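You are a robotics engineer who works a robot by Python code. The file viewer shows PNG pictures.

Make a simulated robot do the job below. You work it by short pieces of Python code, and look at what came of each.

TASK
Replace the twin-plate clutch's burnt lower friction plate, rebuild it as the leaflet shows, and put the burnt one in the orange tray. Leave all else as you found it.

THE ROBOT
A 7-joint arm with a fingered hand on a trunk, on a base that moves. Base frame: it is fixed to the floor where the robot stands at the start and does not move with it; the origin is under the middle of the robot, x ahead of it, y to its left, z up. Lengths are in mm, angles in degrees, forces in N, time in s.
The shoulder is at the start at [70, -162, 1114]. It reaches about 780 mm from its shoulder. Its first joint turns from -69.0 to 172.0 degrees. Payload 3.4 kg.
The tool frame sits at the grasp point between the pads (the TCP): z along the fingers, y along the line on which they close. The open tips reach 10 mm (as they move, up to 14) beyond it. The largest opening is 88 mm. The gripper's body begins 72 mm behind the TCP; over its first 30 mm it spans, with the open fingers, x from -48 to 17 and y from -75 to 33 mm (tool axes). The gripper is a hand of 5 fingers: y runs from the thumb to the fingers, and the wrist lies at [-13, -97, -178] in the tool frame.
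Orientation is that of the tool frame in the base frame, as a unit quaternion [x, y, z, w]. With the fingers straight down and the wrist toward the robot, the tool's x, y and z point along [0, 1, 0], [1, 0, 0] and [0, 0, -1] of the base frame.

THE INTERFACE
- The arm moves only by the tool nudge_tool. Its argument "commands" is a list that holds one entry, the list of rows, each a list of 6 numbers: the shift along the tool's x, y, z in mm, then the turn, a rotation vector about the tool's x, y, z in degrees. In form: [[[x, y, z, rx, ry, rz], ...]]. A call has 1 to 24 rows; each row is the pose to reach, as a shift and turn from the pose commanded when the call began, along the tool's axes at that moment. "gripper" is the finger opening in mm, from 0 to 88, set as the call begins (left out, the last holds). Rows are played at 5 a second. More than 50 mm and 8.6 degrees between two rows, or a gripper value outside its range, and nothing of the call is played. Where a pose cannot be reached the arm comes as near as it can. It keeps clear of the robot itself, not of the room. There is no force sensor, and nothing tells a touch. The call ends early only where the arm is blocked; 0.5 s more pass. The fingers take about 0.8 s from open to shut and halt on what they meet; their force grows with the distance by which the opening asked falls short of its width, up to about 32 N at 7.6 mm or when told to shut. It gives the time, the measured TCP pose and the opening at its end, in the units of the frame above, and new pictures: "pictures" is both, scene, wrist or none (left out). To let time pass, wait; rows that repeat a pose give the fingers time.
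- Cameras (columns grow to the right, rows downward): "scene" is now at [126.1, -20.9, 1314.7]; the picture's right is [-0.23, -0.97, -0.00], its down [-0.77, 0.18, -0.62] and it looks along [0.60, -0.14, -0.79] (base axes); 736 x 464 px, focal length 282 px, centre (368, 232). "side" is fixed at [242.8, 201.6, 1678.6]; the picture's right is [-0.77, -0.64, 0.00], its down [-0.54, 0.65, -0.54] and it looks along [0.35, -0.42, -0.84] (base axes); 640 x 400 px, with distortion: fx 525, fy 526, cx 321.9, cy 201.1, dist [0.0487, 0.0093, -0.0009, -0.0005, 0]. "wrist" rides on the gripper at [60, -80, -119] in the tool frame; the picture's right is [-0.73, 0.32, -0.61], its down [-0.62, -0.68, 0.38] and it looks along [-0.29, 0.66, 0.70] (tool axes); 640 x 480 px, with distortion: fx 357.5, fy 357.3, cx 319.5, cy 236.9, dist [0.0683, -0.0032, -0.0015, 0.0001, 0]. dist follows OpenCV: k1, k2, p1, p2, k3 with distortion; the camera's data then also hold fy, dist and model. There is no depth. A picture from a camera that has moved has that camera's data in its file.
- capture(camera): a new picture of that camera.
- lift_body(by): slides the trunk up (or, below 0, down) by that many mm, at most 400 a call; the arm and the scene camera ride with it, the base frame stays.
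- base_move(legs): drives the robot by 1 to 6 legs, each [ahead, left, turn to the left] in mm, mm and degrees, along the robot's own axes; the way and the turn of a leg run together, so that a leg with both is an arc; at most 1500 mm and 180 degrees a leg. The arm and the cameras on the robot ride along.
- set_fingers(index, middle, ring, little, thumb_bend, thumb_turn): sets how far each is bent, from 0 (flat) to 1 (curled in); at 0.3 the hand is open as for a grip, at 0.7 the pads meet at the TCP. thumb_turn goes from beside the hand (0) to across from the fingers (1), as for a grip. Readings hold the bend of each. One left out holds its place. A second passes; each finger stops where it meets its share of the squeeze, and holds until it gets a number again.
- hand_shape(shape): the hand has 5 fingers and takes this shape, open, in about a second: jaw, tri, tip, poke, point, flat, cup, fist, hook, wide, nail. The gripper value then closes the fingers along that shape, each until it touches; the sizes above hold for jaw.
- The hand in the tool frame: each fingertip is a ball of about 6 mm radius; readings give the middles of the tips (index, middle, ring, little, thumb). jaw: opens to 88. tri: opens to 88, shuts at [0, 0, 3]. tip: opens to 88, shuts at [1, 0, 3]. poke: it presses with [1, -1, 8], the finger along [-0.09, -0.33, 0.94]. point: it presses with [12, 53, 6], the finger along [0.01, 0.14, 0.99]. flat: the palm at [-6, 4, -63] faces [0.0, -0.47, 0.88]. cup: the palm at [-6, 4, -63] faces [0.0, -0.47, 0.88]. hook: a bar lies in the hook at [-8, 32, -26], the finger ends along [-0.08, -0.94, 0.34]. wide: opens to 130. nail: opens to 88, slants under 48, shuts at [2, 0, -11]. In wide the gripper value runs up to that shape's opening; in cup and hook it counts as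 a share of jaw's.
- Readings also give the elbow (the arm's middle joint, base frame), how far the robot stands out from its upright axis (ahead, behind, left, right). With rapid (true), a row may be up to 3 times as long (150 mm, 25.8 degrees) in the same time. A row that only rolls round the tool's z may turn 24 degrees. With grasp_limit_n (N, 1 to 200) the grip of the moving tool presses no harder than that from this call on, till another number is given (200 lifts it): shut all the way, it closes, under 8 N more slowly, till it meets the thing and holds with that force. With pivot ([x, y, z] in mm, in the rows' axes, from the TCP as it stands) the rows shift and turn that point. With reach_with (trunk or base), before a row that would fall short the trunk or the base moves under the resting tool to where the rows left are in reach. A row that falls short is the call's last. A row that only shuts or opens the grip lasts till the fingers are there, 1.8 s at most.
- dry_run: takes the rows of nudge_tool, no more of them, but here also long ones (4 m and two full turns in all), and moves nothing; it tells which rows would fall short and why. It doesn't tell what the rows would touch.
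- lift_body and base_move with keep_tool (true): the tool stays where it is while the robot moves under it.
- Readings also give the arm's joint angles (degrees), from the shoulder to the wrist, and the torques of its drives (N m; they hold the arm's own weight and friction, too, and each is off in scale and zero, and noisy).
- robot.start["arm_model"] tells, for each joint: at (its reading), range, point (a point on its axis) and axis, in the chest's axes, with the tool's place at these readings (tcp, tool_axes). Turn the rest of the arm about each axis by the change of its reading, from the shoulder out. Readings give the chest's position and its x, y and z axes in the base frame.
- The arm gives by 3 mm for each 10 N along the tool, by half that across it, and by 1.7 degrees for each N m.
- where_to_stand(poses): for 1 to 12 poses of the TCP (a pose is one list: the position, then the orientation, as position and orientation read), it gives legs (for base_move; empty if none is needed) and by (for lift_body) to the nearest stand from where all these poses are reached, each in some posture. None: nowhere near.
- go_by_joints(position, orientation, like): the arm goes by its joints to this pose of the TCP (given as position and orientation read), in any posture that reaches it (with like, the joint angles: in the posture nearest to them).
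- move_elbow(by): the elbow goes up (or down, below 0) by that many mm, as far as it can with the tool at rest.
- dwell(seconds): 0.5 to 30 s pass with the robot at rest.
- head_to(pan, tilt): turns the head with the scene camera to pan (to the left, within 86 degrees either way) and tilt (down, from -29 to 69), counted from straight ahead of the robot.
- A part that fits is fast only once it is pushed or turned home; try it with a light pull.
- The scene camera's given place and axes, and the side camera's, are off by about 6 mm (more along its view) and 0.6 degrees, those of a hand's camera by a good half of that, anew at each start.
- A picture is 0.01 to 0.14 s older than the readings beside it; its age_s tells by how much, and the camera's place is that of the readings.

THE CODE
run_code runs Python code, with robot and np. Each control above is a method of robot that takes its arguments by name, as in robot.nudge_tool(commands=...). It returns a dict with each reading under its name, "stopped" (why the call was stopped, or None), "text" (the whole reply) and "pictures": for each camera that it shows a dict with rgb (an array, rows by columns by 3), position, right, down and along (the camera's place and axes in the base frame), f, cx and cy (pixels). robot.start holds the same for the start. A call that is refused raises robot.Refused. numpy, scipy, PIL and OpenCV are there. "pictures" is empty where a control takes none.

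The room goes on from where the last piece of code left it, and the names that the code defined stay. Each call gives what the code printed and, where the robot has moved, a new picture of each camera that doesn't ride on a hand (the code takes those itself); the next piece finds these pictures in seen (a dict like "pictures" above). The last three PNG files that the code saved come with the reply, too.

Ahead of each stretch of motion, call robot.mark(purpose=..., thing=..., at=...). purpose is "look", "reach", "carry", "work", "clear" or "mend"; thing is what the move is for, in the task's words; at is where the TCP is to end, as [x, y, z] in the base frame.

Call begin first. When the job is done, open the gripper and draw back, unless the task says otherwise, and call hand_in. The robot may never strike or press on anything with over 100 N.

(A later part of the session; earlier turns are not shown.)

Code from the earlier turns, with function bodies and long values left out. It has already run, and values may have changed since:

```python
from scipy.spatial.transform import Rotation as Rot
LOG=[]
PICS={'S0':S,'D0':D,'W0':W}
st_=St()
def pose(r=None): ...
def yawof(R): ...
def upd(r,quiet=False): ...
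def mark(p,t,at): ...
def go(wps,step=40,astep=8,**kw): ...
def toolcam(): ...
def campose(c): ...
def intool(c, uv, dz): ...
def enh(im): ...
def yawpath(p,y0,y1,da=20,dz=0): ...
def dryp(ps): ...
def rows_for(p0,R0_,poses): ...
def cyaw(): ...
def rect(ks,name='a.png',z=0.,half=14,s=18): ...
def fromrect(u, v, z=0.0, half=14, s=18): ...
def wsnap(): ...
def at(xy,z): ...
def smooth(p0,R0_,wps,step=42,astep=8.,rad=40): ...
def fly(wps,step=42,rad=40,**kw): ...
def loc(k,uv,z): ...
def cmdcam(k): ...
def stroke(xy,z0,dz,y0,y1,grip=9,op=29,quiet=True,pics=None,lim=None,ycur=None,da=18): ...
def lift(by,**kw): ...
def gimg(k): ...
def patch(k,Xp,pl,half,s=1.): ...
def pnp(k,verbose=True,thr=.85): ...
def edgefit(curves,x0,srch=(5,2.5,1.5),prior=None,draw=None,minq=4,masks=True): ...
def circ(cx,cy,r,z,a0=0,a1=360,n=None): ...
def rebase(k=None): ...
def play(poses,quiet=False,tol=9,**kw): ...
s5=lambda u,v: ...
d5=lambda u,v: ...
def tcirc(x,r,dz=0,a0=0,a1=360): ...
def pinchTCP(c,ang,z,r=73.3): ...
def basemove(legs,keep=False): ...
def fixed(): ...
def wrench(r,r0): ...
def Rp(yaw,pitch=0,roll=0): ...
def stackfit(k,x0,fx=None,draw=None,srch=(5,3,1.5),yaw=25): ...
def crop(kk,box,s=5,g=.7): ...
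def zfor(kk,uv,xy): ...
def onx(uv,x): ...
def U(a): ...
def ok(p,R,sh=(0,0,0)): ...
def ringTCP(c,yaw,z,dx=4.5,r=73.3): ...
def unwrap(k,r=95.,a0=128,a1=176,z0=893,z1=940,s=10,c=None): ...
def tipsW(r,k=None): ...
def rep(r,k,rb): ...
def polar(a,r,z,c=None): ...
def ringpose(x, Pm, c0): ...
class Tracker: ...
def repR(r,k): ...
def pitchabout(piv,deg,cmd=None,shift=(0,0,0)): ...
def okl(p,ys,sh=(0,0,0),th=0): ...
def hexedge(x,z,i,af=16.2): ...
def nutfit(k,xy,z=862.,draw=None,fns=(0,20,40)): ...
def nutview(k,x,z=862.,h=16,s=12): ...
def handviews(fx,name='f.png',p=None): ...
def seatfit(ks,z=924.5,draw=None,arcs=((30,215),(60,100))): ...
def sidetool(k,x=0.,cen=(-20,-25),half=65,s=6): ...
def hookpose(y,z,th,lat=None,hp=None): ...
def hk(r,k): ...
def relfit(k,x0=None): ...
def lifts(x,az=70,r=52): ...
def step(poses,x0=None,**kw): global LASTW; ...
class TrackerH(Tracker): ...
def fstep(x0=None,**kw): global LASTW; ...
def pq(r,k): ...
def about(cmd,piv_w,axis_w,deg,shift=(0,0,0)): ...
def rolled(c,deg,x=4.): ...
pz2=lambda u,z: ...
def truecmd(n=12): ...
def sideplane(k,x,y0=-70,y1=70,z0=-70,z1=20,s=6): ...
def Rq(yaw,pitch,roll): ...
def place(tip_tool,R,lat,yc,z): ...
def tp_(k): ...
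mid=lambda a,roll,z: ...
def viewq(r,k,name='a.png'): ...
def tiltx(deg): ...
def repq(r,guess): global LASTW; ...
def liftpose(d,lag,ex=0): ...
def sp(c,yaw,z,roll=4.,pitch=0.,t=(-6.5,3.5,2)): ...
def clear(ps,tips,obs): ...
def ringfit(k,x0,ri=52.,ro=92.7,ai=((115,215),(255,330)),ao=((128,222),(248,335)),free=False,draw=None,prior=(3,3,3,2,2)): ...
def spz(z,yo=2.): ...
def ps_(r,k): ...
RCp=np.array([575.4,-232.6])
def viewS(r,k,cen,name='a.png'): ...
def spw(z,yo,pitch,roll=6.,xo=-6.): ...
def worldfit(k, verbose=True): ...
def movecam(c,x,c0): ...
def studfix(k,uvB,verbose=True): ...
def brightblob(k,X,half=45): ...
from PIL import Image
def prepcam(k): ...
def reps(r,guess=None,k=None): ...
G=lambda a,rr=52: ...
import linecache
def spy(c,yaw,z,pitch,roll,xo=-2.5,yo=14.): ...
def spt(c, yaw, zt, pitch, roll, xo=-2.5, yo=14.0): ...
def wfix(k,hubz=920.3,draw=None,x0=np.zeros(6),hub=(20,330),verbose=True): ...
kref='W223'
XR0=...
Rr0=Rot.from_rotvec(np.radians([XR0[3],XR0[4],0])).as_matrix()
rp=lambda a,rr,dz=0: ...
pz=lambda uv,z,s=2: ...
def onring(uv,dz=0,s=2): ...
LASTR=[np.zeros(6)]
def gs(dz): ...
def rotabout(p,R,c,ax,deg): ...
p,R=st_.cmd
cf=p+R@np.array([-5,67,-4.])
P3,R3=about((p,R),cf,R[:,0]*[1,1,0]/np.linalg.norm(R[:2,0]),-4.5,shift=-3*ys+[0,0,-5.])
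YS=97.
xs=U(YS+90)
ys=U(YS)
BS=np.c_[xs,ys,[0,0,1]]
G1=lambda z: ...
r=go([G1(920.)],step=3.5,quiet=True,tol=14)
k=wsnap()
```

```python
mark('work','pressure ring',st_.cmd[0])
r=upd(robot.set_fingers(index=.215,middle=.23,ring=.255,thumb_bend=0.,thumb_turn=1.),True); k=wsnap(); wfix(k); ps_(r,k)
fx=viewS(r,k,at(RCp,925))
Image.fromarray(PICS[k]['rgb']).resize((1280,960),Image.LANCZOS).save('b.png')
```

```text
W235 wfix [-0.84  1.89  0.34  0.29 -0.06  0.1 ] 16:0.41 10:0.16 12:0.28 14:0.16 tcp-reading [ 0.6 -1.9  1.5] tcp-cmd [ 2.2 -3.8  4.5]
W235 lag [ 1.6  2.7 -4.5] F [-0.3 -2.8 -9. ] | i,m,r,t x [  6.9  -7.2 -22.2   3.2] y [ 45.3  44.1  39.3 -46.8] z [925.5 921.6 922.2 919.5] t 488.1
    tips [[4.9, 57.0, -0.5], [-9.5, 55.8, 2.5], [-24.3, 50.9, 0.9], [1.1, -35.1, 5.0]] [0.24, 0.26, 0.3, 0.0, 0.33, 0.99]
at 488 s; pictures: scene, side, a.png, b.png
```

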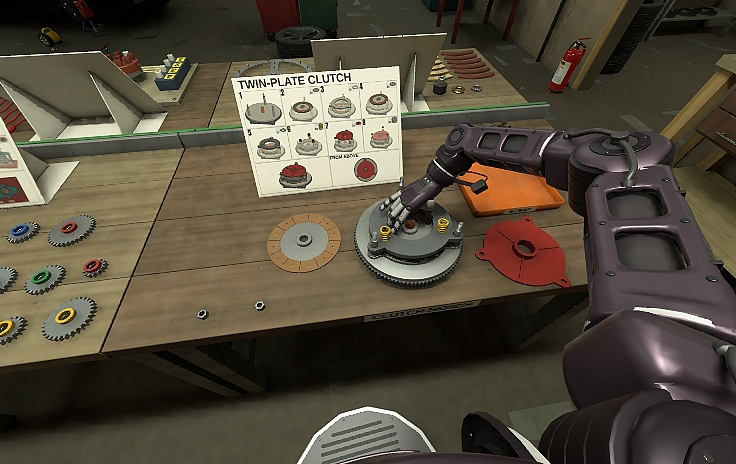

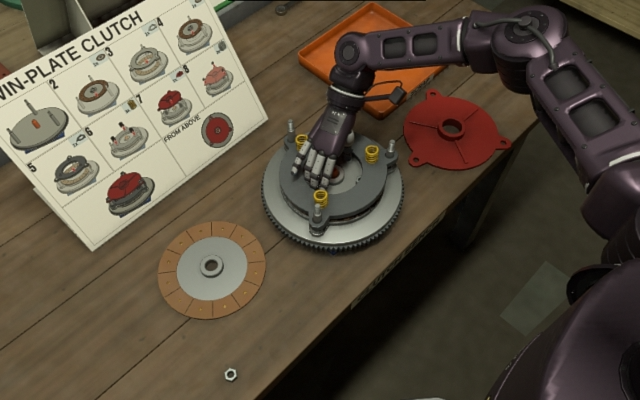

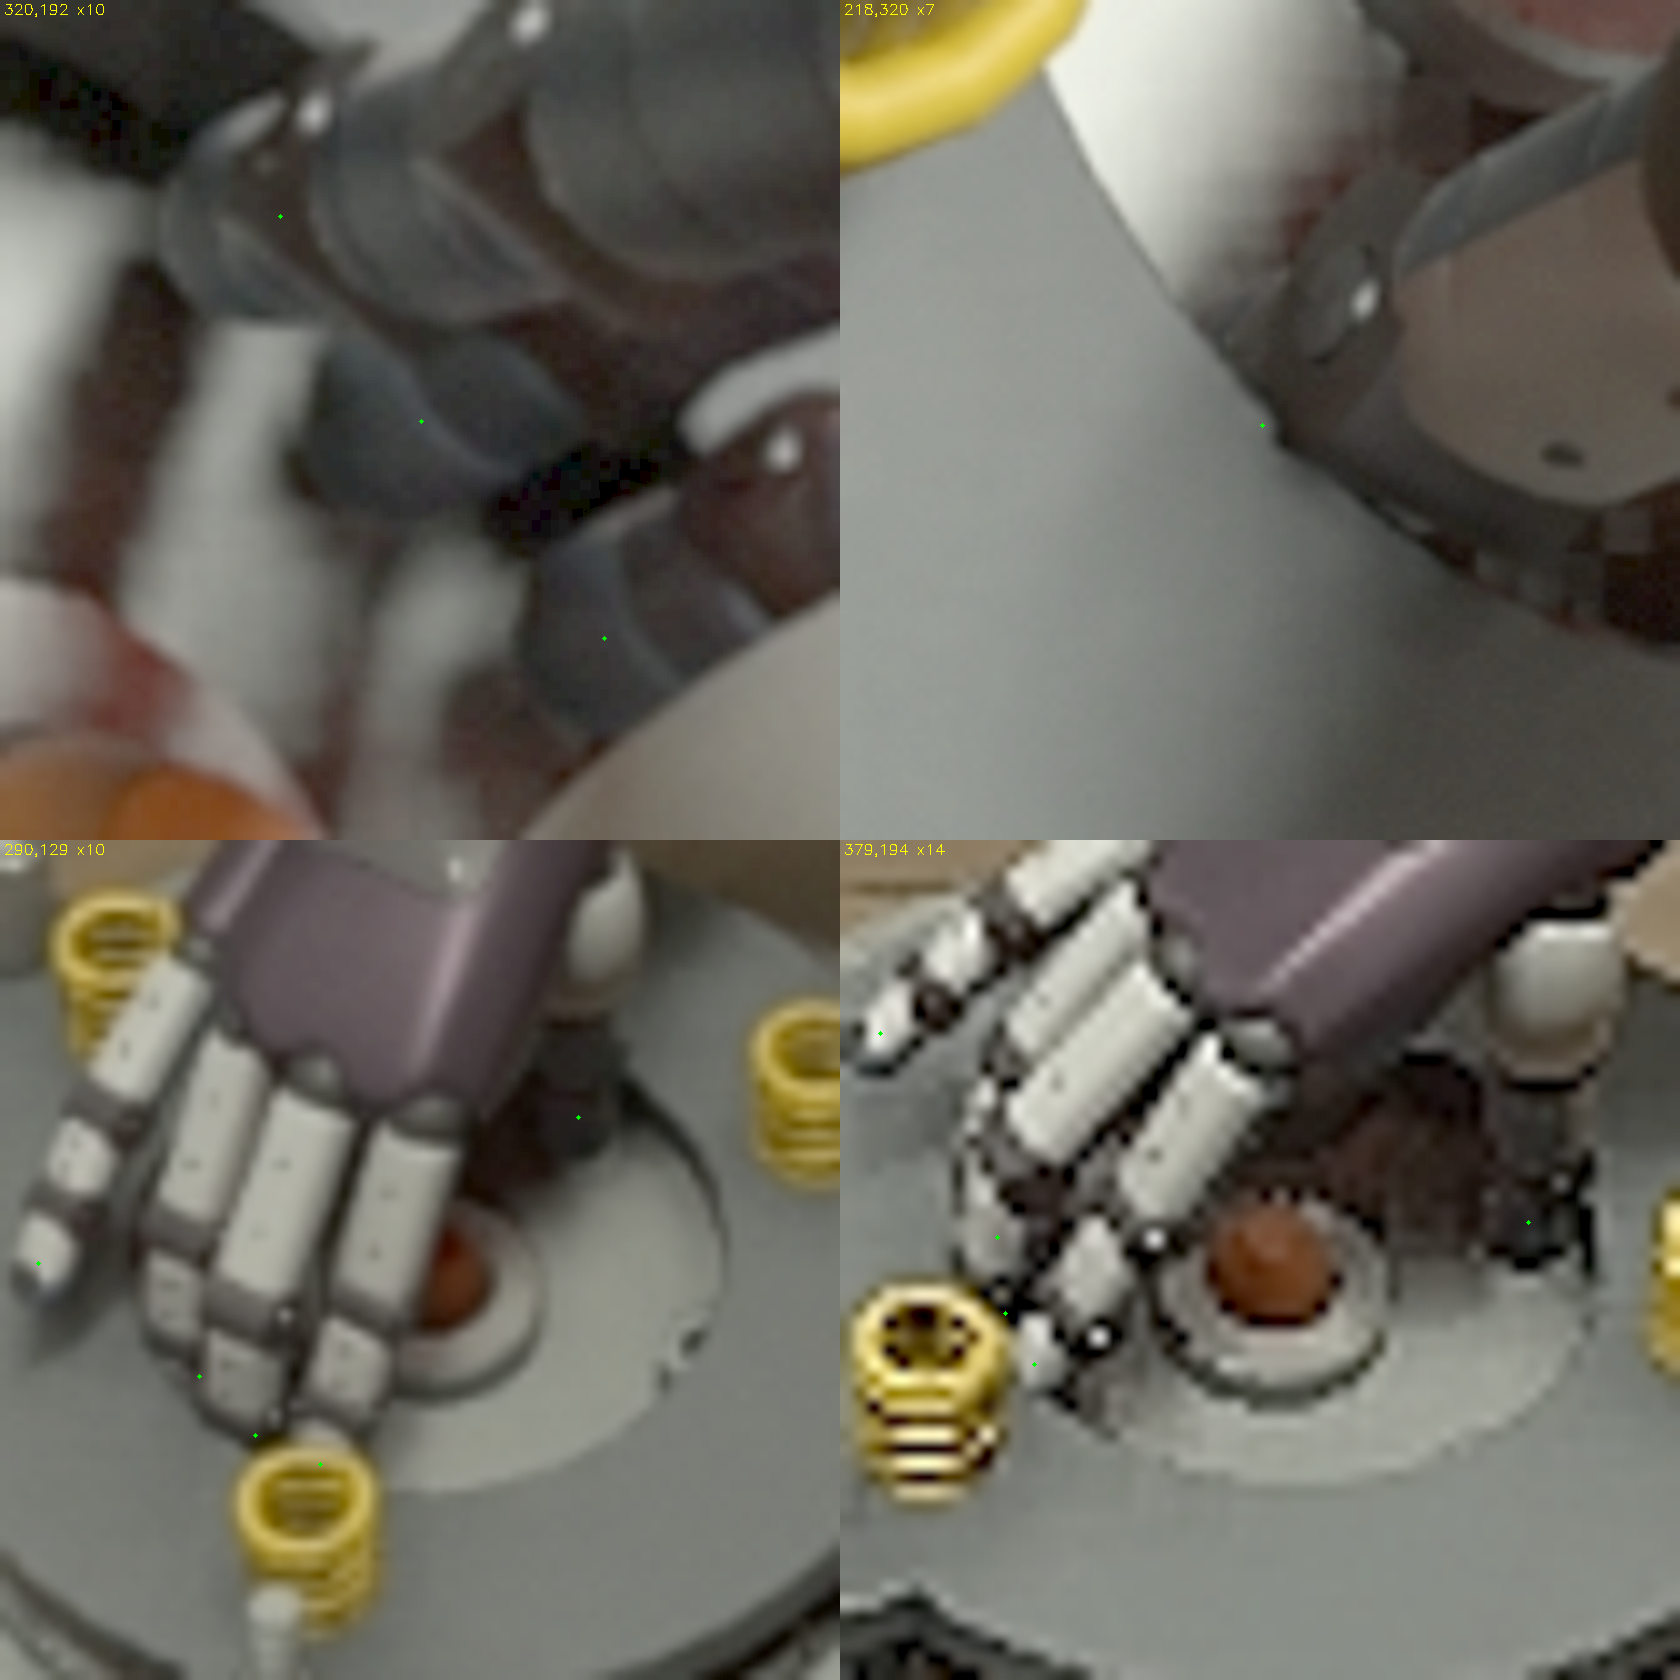

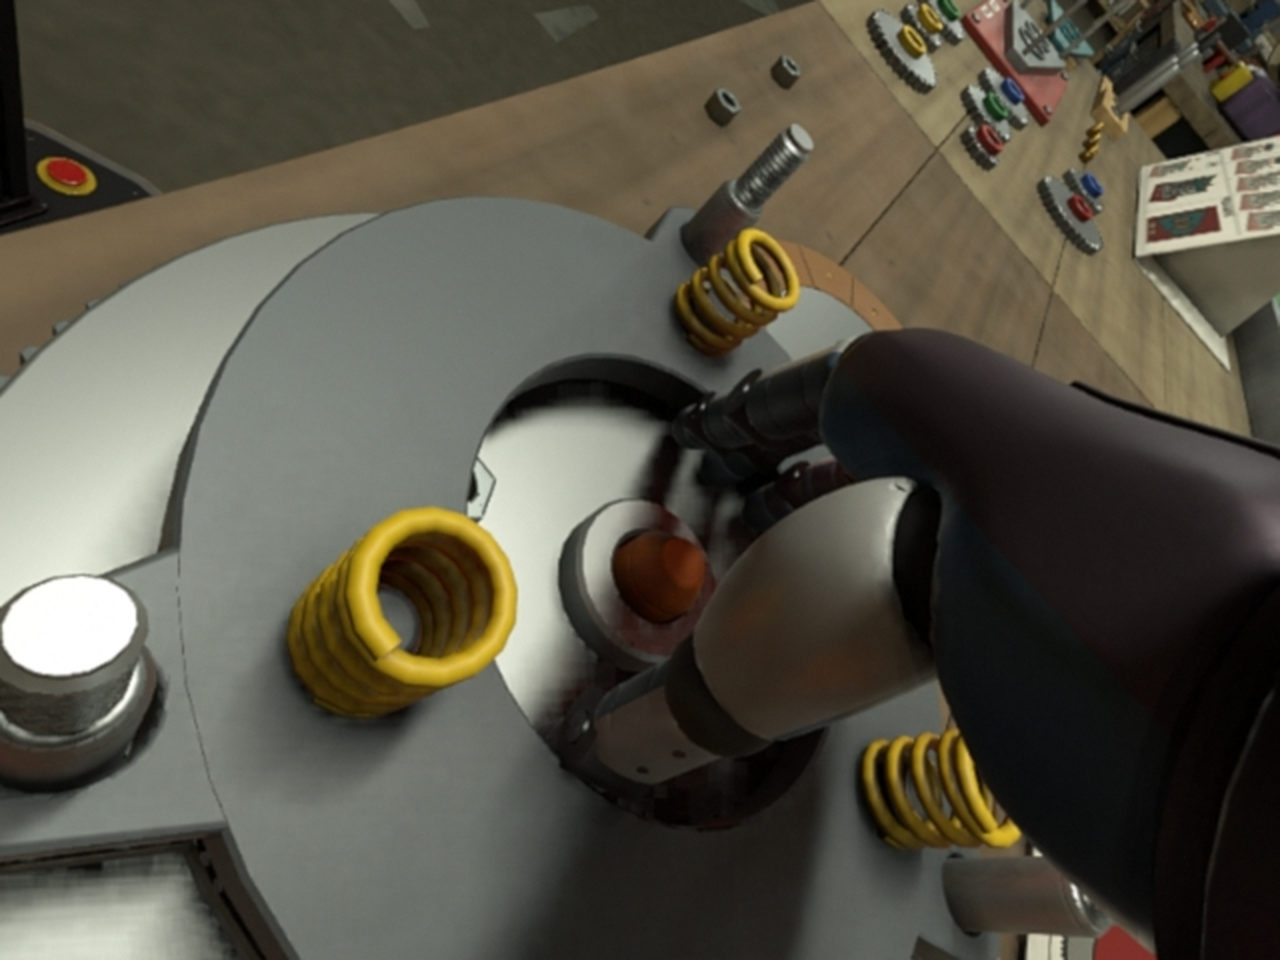

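```python
def setref(k,x0,prior=(3,3,1,.7,.3),ai=((115,200),(250,330)),ao=((128,190),(248,300))):
    global kref,CREF,XR0,Rr0,rp
    kref=k; wfix(k); c=PICS[k]; CREF={n:c[n].copy() for n in ('position','right','down','along')}
    XR0,info=ringfit(k,x0,ro=95,ai=ai,ao=ao,prior=prior); print(XR0,info)
    Rr0=Rot.from_rotvec(np.radians([XR0[3],XR0[4],0])).as_matrix(); rp=lambda a,rr,dz=0:XR0[:3]+Rr0@np.array([rr*np.cos(np.radians(a)),rr*np.sin(np.radians(a)),dz])
    return c
def prepcam(k):
    PICS[kref].update({n:v.copy() for n,v in CREF.items()})
    c=PICS[k]; pr,Rr_=PICS[kref]['tp'],PICS[kref]['tR']; pc,Rc_=campose(PICS[kref]); Q=Rc_@Rr_.T
    tc=toolcam(); p,R=Q@(c['tp']-pr)+pc,Q@c['tR']
    c['position']=p+R@tc['position']
    for n in ('right','down','along'): c[n]=R@tc[n]
c=setref('W235',[575.8,-232,931.5,-.5,4.6])
ptsW=[pz(u,975.5) for u in [(70,577),(138,615),(60,675),(10,600),(797,138)]]+[pz(u,862) for u in [(724,102),(787,68)]]+[pz(u,920.5) for u in [(585,530),(615,503),(650,502),(575,590)]]+[pz(u,858) for u in [(912,42),(930,17),(990,138),(995,105),(1012,90),(1080,207),(1092,185)]]+[pz(u,850) for u in [(820,4),(880,222),(1140,170),(1140,255)]]+[pz(u,896) for u in [(60,328),(30,355),(95,303),(200,245),(290,218)]]+[pz(u,250) for u in [(68,175)]]
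ptsR=[onring(u) for u in [(650,238),(672,210),(580,208),(500,197),(400,208),(310,255),(235,345),(180,555),(100,572),(225,825),(120,838),(265,890),(480,445),(520,385),(580,354),(650,360),(505,680),(540,738),(640,815),(720,826),(790,790)]]+[onring(u,28) for u in [(440,510),(360,570),(385,655),(440,685),(515,600),(750,231),(798,285),(775,308),(735,255),(960,735),(1000,845)]]+[onring(u,10) for u in [(875,745),(870,830),(905,845),(682,315),(710,350)]]
TW=Tracker(kref,ptsW,at(RCp,925)); TR=Tracker(kref,ptsR,XR0[:3]); LASTW=[np.zeros(6)]; LASTR=[np.zeros(6)]
rb=LOG[-5]; print(rb['time'])
k=reps(st_.r)
P0=st_.cmd[0]-2*ys-1*xs; R0=st_.cmd[1].copy()
mark('carry','pressure ring',P0+[0,0,20])
r=go([(P0+[0,0,6],R0),(P0+[0,0,13],R0)],step=3,quiet=True,tol=16); k=reps(r)
r=go([(P0+[0,0,20],R0)],step=2.4,quiet=True,tol=16); k=reps(r,guess=gs(5))
```

```text
W235 wfix [-0.84  1.89  0.34  0.29 -0.06  0.1 ] 16:0.41 10:0.16 12:0.28 14:0.16 tcp-reading [ 0.6 -1.9  1.5] tcp-cmd [ 2.2 -3.8  4.5]
[ 575.81 -231.2   929.89   -1.02    4.72] 13:0.16 3:0.06 11:0.14 2:0.30
483.5
W236 lag [ 1.6  2.7 -4.5] F [ 2.6  3.5 -8. ] | i,m,r,t x [  6.9  -7.2 -22.2   3.2] y [ 45.3  44.1  39.3 -46.8] z [925.5 921.6 922.2 919.5] t 488.1
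    tips [[4.9, 57.0, -0.5], [-9.5, 55.8, 2.5], [-24.3, 50.9, 0.9], [1.1, -35.1, 5.0]] [0.24, 0.26, 0.3, 0.0, 0.33, 0.99]
    world [ 0. -0. -0. -0.  0. -0.] 0.011 ring [-0. -0. -0. -0.  0. -0.] 0.012 gap fingers 5.2 thumb 6.0 +x 10.0 -x 1.3 low edge -2.1 | tips: above bottom [7.3 4.6 6.4 1. ] rho [44.6 43.5 44.  48.1]
W237 lag [0.9 1.4 4.9] F [ 5.5 -2.1 15.6] | i,m,r,t x [  6.7  -7.9 -23.6   7.5] y [ 44.7  43.8  38.7 -46.6] z [928.5 924.3 925.7 924.1] t 489.6
    tips [[4.8, 57.1, -0.1], [-10.1, 56.1, 2.9], [-25.6, 51.0, 0.3], [5.8, -34.2, 4.6]] [0.24, 0.25, 0.3, 0.0, 0.33, 0.98]
    world [-0.5   1.37  1.15  0.2   0.    0.12] 0.062 ring [ 0.07 -0.2   0.17 -1.18 -0.52  0.05] 0.076 gap fingers 4.3 thumb 7.3 +x 9.8 -x 1.8 low edge -1.8 | tips: above bottom [11.2  8.1 10.5  4. ] rho [44.1 43.5 44.2 48.2]
W238 lag [ 1.5 -5.3 -3.5] F [ -0.2 -13.2   1. ] | i,m,r,t x [  8.4  -6.9 -24.3   5.2] y [ 54.   55.6  52.8 -47. ] z [946.8 943.3 944.6 940.2] t 491.0
    tips [[7.5, 59.8, -2.2], [-8.1, 61.3, 0.2], [-25.3, 58.6, -2.3], [4.0, -41.3, 3.1]] [0.22, 0.22, 0.24, 0.0, 0.33, 0.99]
    world [ 0.27 -0.62  1.38  0.11  0.03  0.01] 0.132 ring [ 0.23 -0.92  0.14 -0.11 -0.31  0.19] 0.128 gap fingers 5.2 thumb 6.3 +x 9.9 -x 1.7 low edge -1.5 | tips: above bottom [28.6 26.3 28.9 21.2] rho [54.5 55.3 56.9 48. ]
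at 491 s; pictures: scene, side
```

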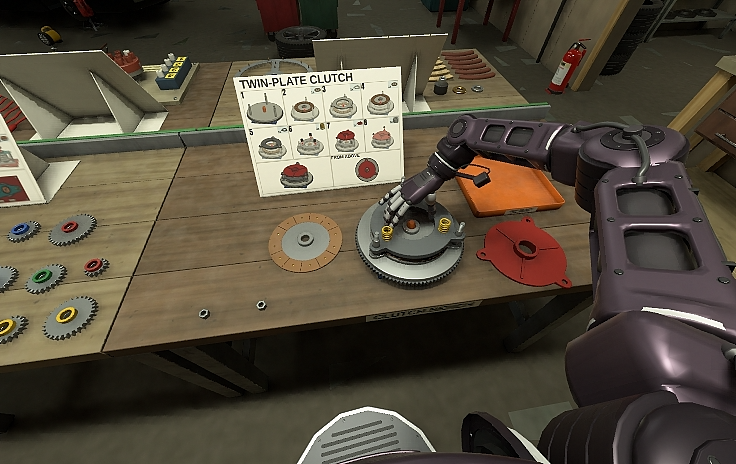

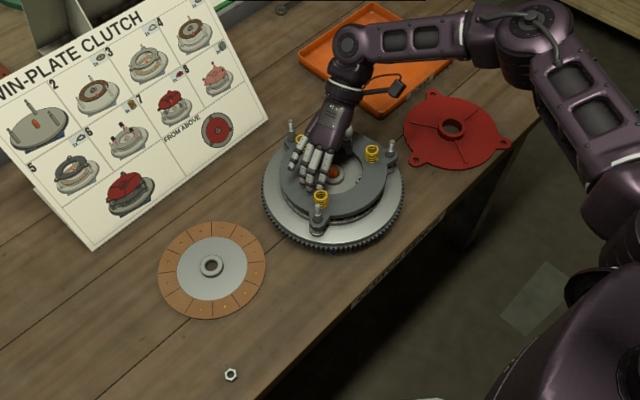

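```python
r=robot.capture(camera='wrist'); print(r['text'])
k=wsnap(); wfix(k); ps_(st_.r,k); fx=viewS(st_.r,k,at(RCp,925))
Image.fromarray(PICS[k]['rgb']).resize((1280,960),Image.LANCZOS).save('b.png')
```

```text
taken
W239 wfix [-0.69  0.31 -0.77  0.02  0.02 -0.07] 7:0.08 11:0.23 14:0.23 14:0.19 tcp-reading [ 0.4 -0.  -1.1] tcp-cmd [1.1 5.2 2.2]
W239 lag [ 1.6 -6.4 -2.2] F [ -0.2 -13.2   1. ] | i,m,r,t x [  8.2  -7.2 -24.5   5. ] y [ 55.1  56.7  53.9 -45.9] z [946.  942.5 943.7 938.7] t 491.0
    tips [[7.5, 59.8, -2.2], [-8.1, 61.3, 0.2], [-25.3, 58.6, -2.3], [4.0, -41.3, 3.1]] [0.22, 0.22, 0.24, 0.0, 0.33, 0.99]
at 491 s; pictures: a.png, b.png
```

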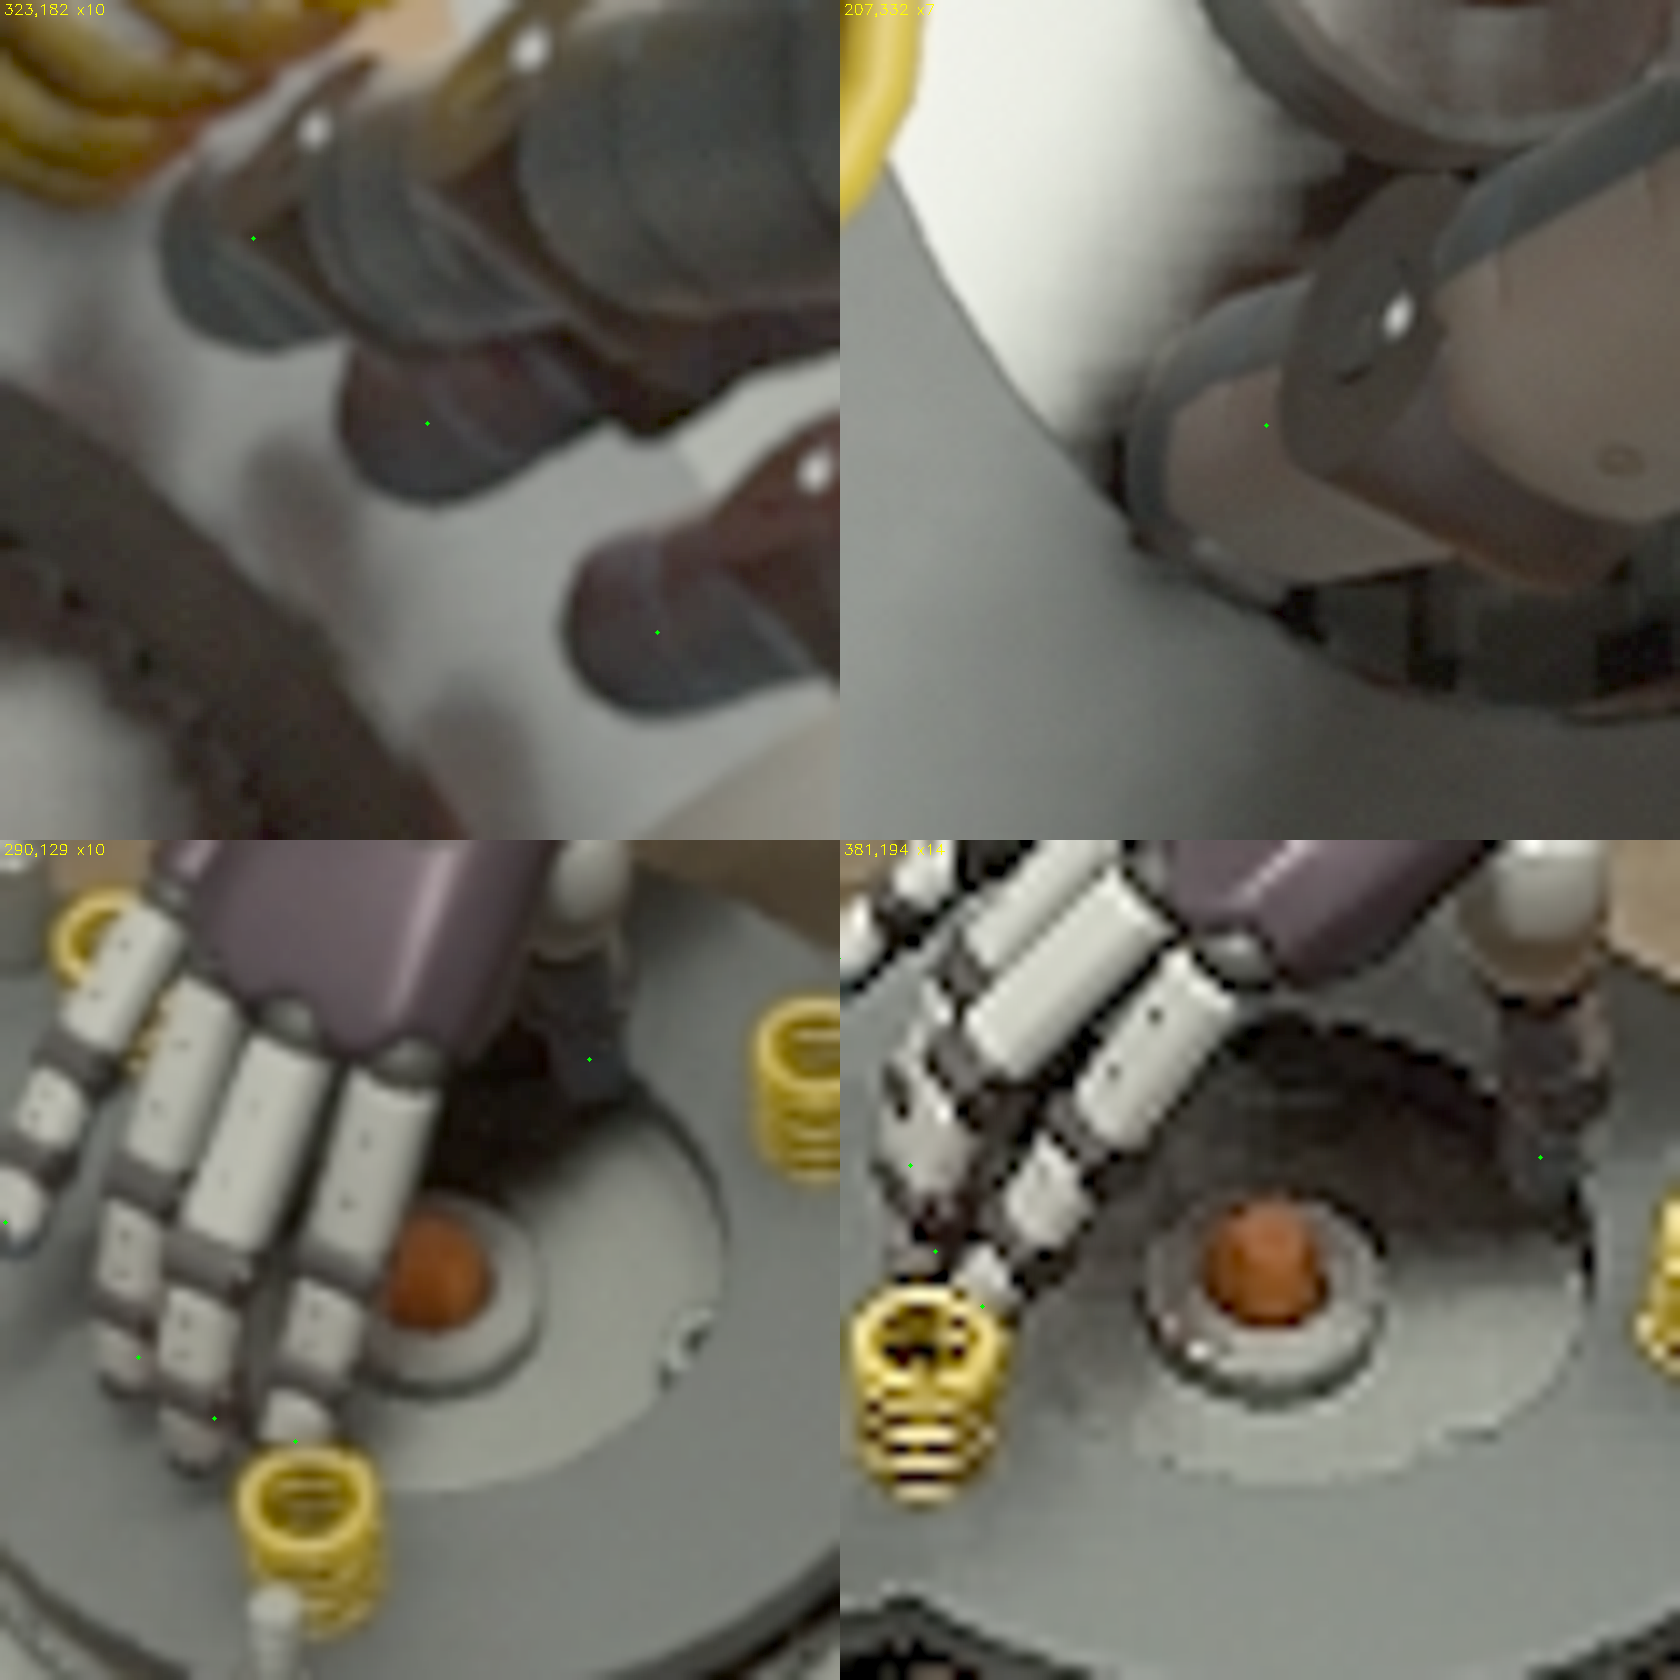

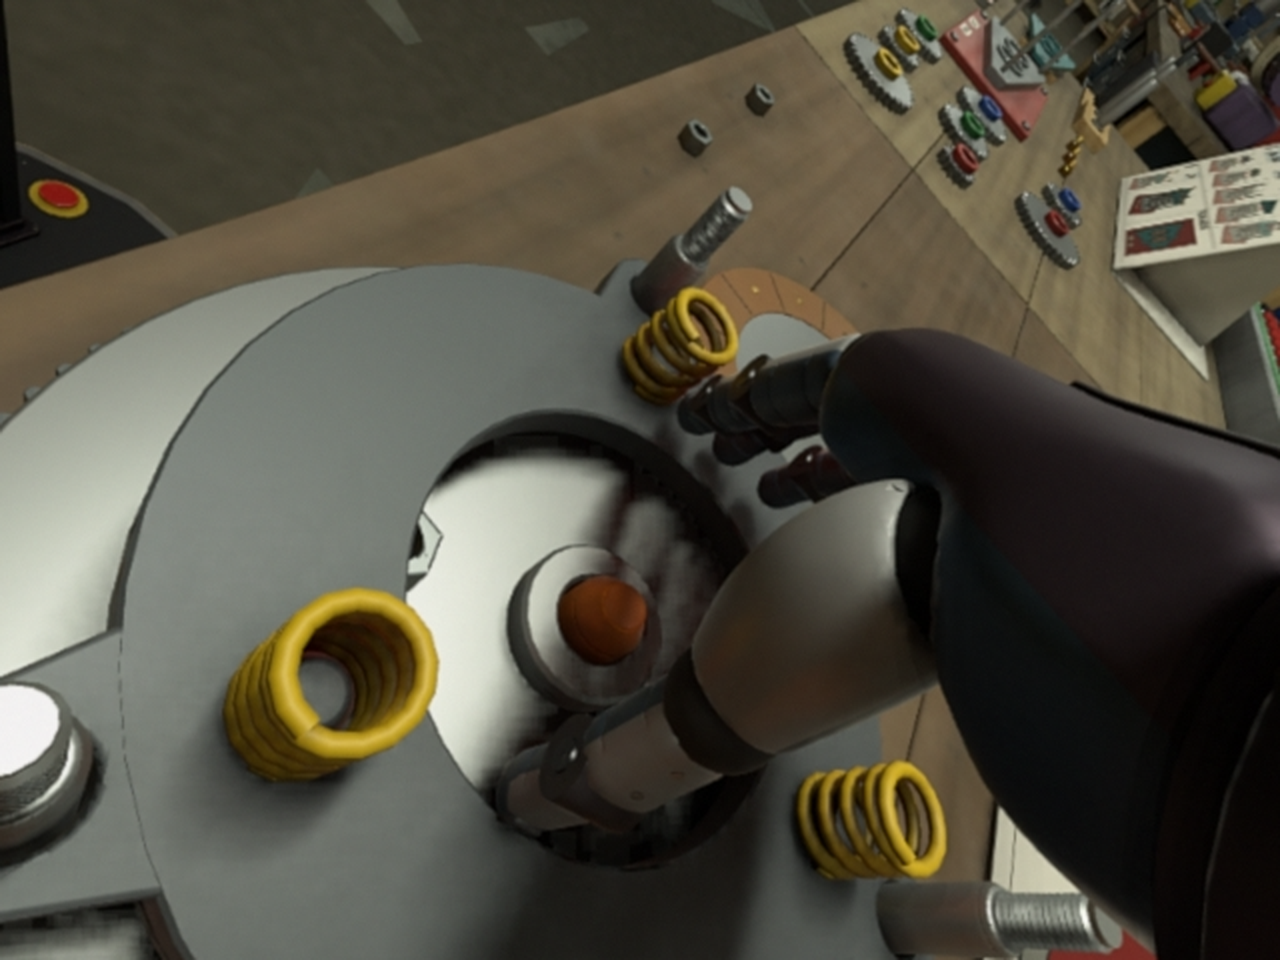

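```python
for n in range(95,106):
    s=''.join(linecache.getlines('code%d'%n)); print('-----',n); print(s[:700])
prev=None
for i,L in enumerate(LOG):
    if 150<L['time']<300 and L.get('shape')=='jaw' and L['position'][2]<945:
        p,R=pose(L); 
        if prev is None or abs(yawof(R)-prev[1])>4: prev=(L,yawof(R))
        F=wrench(L,prev[0])[0]
        print(i,round(L['time'],1),np.round(p,1),round(yawof(R)),np.round(R[:2,2]*57.3,1),'gap',L['finger_gap'],np.round(F[:3],1),np.array(L['fingertips'])[[0,1,2,4]].tolist())
```

```text
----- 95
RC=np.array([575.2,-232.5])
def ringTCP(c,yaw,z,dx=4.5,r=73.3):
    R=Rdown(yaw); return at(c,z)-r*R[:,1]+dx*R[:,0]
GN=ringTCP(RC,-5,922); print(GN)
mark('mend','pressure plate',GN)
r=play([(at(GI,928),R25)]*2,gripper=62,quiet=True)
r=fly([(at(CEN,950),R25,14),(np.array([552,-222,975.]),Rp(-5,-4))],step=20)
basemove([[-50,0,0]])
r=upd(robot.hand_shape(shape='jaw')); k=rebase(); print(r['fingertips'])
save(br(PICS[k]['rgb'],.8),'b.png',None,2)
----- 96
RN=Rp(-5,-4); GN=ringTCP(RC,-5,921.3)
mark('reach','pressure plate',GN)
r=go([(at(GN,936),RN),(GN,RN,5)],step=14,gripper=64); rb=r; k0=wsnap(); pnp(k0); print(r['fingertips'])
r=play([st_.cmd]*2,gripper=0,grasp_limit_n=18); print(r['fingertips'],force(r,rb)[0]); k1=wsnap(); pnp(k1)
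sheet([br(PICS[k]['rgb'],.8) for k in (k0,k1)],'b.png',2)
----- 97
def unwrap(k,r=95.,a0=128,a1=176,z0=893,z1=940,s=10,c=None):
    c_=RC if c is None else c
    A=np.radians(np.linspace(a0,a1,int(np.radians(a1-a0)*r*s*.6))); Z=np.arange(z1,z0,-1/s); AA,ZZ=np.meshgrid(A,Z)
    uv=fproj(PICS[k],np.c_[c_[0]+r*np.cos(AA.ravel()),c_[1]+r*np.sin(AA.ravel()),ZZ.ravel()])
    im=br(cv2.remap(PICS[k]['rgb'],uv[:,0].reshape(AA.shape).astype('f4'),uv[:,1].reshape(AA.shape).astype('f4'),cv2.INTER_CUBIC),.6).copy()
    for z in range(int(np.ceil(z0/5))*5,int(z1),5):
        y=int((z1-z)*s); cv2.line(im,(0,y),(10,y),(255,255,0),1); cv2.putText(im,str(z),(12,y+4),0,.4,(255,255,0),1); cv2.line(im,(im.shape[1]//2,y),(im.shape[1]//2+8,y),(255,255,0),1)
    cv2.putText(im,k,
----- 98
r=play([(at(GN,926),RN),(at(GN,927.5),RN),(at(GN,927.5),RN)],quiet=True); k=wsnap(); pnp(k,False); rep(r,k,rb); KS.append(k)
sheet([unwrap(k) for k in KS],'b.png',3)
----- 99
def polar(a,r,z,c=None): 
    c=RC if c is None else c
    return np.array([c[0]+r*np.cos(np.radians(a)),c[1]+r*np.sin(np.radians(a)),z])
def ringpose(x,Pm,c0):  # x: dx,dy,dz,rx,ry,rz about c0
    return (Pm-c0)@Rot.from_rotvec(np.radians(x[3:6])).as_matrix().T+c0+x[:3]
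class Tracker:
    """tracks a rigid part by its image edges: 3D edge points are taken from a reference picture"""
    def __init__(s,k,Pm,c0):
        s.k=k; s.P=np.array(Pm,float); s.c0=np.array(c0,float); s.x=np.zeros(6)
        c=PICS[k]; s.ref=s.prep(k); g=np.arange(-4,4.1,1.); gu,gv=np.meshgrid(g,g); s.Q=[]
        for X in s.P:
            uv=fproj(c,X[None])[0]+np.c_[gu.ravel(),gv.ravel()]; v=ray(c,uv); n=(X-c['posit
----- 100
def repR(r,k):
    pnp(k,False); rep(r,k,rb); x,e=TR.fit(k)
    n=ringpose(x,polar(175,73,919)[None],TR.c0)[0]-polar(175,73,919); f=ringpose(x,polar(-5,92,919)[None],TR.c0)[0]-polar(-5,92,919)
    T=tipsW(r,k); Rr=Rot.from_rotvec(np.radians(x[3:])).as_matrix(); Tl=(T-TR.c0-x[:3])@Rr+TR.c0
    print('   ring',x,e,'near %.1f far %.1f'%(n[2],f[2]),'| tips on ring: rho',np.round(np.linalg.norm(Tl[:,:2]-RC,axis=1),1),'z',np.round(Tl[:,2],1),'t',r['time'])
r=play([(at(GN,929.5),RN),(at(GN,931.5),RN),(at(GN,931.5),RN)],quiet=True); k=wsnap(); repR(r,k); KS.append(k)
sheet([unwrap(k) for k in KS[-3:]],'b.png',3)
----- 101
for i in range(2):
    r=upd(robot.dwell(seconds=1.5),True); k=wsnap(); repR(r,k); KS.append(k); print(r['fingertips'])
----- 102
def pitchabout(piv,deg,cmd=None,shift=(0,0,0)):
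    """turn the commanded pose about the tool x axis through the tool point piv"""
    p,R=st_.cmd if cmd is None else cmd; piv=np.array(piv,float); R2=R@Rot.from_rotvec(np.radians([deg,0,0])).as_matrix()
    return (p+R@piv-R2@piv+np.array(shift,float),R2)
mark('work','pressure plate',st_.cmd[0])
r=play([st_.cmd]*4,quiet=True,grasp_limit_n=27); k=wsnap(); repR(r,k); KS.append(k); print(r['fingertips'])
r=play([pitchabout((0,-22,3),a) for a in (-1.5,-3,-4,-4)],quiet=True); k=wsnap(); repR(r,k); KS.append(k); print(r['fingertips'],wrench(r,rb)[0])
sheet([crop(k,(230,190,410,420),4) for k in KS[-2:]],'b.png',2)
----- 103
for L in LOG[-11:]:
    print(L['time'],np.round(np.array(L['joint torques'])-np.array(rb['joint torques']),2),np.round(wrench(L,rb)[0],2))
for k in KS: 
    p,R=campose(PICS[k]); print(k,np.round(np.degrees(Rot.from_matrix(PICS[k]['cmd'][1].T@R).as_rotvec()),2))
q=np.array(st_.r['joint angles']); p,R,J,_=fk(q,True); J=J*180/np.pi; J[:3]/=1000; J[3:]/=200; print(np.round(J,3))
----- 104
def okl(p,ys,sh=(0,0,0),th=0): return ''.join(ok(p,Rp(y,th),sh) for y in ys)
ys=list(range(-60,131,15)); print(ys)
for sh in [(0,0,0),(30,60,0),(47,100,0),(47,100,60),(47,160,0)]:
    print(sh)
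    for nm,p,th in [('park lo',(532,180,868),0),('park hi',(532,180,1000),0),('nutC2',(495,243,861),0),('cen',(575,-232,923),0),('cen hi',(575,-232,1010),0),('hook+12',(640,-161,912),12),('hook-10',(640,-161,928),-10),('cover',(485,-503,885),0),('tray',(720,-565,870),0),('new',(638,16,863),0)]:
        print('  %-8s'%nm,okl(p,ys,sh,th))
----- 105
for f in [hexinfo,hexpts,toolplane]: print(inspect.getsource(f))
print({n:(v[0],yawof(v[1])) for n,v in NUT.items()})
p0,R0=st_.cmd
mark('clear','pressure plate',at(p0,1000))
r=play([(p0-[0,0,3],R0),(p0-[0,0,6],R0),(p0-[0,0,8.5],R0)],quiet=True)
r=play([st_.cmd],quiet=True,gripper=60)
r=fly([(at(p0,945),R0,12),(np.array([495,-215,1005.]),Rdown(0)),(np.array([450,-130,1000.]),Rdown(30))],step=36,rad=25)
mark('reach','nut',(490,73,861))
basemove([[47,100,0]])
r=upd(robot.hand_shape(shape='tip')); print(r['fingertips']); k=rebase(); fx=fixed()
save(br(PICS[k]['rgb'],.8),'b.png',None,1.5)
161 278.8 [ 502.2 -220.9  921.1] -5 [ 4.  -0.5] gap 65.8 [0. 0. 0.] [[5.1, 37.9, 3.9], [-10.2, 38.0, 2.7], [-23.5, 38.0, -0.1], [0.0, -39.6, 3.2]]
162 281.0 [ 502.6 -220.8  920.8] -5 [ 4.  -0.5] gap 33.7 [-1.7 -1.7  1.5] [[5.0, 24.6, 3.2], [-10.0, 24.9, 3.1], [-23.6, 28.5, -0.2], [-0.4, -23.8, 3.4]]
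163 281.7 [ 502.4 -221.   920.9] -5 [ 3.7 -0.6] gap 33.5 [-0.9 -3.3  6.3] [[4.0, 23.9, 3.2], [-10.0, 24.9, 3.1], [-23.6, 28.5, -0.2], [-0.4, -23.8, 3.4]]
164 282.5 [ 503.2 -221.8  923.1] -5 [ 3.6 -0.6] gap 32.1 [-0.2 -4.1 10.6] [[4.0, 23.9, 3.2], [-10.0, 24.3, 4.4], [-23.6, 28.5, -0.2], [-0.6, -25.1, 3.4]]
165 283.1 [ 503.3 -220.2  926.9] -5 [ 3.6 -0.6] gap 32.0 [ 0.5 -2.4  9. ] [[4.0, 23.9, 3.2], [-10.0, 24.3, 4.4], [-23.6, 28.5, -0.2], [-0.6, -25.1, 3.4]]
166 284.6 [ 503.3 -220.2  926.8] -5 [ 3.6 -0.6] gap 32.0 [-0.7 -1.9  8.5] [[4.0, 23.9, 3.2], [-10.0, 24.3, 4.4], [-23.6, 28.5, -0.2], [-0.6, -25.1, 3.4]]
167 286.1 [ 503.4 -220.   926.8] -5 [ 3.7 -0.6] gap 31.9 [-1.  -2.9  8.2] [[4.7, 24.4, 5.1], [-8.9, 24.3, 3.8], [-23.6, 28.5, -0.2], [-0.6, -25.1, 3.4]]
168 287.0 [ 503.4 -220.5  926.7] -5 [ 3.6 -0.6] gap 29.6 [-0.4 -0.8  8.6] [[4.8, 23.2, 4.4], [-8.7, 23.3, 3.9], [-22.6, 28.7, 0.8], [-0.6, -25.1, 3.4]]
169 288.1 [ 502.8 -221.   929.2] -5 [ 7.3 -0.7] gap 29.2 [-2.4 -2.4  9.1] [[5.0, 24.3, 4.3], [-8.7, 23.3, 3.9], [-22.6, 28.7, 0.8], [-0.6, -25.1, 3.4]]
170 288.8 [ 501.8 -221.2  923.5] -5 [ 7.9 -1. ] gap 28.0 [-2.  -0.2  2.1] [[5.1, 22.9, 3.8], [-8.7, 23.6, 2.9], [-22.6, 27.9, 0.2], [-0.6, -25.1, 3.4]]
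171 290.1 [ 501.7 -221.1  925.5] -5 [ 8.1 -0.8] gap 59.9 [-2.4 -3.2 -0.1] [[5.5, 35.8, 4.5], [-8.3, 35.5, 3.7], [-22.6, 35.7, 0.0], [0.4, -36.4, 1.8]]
at 491 s; pictures: none, as the robot has not moved
```

```python
mark('mend','pressure ring',st_.cmd[0])
r=upd(robot.set_fingers(thumb_bend=0.,thumb_turn=1.),True); k=wsnap(); wfix(k); ps_(r,k)
for L in LOG[-12:]: print(round(L['time'],1),np.round(L['joint torques'],2),np.round(wrench(L,rb)[0][:3]@BS,1),np.round(np.array(L['position'])@BS,1))
```

```text
W240 wfix [-1.37  0.41 -0.81  0.11 -0.15  0.01] 12:0.20 9:0.17 14:0.29 14:0.18 tcp-reading [ 1.1 -1.  -0.1] tcp-cmd [ 0.9 -1.6  0.2]
W240 lag [ 0.6  0.4 -0.2] F [ 0.8 -3.   0.2] | i,m,r,t x [  8.6  -7.2 -21.6   6.6] y [ 49.2  48.6  45.7 -75.7] z [944.6 938.5 939.4 945.1] t 491.9
    tips [[6.9, 60.6, -3.6], [-9.2, 60.0, 1.3], [-23.6, 57.1, -0.7], [5.0, -64.3, -4.9]] [0.21, 0.23, 0.25, 0.0, 0.05, 0.95]
477.2 [20.05 -3.52  5.13 -2.66  2.67  0.02 -0.25] [-9.6 -0.1 16.5] [-543.9 -321.4  938.1]
479.4 [12.41 -5.23  3.36  2.73  2.83 -2.52  0.06] [ 3.6  7.4 10.2] [-536.5 -325.9  926.3]
480.7 [ 9.97 -4.91  1.84  1.45  2.02  0.09 -0.21] [ 0.3  7.1 -1.1] [-531.6 -326.6  919.9]
482.0 [ 7.64  4.17 -3.16 -1.81 -1.25 -1.4   0.15] [ 10.4 -10.3  -0.8] [-538.6 -316.6  924.5]
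483.5 [10.11 -1.72  1.17 -0.5   0.92 -0.11 -0.01] [0. 0. 0.] [-539.1 -310.1  926.4]
484.9 [10.29 -0.84  0.47 -0.98  0.47  0.   -0.03] [ 1.2 -1.5  0.1] [-540.  -308.   927.6]
485.8 [10.7  -3.8   1.77  1.11  1.53  0.29 -0.03] [2.8 6.3 0.9] [-538.8 -311.9  926.3]
486.9 [ 6.19 -1.93 -1.65  0.59  0.07 -0.06 -0.08] [ 5.   2.3 -7.5] [-540.4 -308.2  925.1]
488.1 [ 5.51 -2.73 -1.02  0.87  0.65 -0.32  0.28] [ 2.6  3.5 -8. ] [-540.5 -310.8  923. ]
489.6 [16.63  0.59  3.93 -1.35  1.71 -0.39  0.26] [ 5.5 -2.1 15.6] [-540.4 -310.1  927.7]
491.0 [10.8   3.7  -1.02 -4.15 -1.35 -0.4  -0.19] [ -0.2 -13.2   1. ] [-541.5 -305.6  943.3]
491.9 [10.22 -0.36  0.45 -1.23  0.47 -0.23 -0.05] [ 0.8 -3.   0.2] [-539.8 -311.2  940.3]
at 492 s; pictures: scene, side
```

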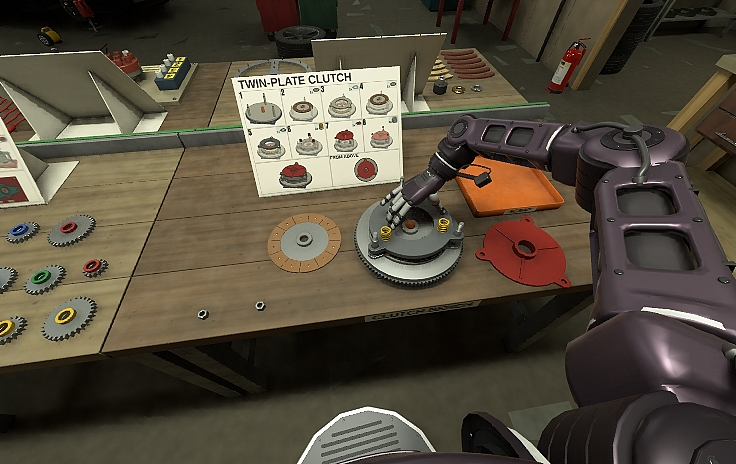

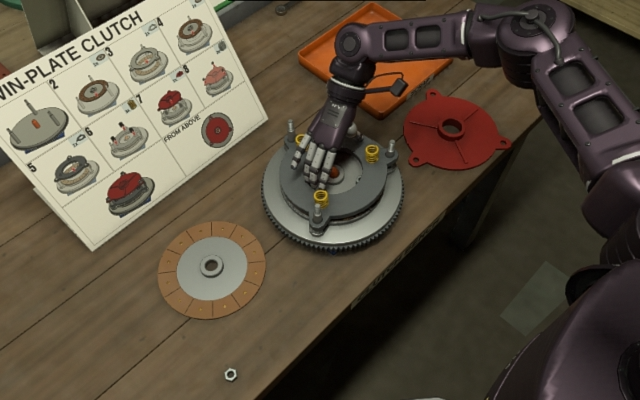

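```python
YS=108.; xs=U(YS+90); ys=U(YS); BS=np.c_[xs,ys,[0,0,1]]
G4=lambda z,xo=-4.5,yo=18.5:spt(RCp,YS,z,3.3,5,xo=xo,yo=yo)
mark('mend','pressure ring',G4(921)[0])
r=go([G4(944)],step=8,astep=6,quiet=True)
r=upd(robot.set_fingers(thumb_bend=.57,thumb_turn=1.),True); rb=r
k=wsnap(); wfix(k); ps_(r,k)
print(ringfit(k,[575.6,-232.5,931.5,-1,4.5],ro=95,ai=((115,195),(235,330)),ao=((128,200),(248,320)),prior=(3,3,1,.7,.3),draw=('b.png',1100)))
```

```text
W241 wfix [-1.44  0.93 -0.65  0.12  0.12 -0.15] 13:0.09 11:0.23 18:0.39 12:0.16 tcp-reading [ 0.8 -2.   0.9] tcp-cmd [ 0.8 -1.6  0.5]
W241 lag [ 0.4  0.5 -0.5] F [0. 0. 0.] | i,m,r,t x [ 10.7  -5.  -19.5   2.9] y [ 41.9  41.1  38.3 -44.8] z [945.4 939.2 940.  943.1] t 493.7
    tips [[6.9, 60.6, -3.6], [-9.2, 60.0, 1.3], [-23.6, 57.1, -0.7], [-1.2, -25.9, 2.7]] [0.21, 0.23, 0.25, 0.0, 0.34, 1.0]
(array([ 575.62, -231.5 ,  929.27,   -1.7 ,    4.6 ]), '10:0.16 9:0.21 14:0.35 5:0.25')
at 494 s; pictures: scene, side, b.png
```

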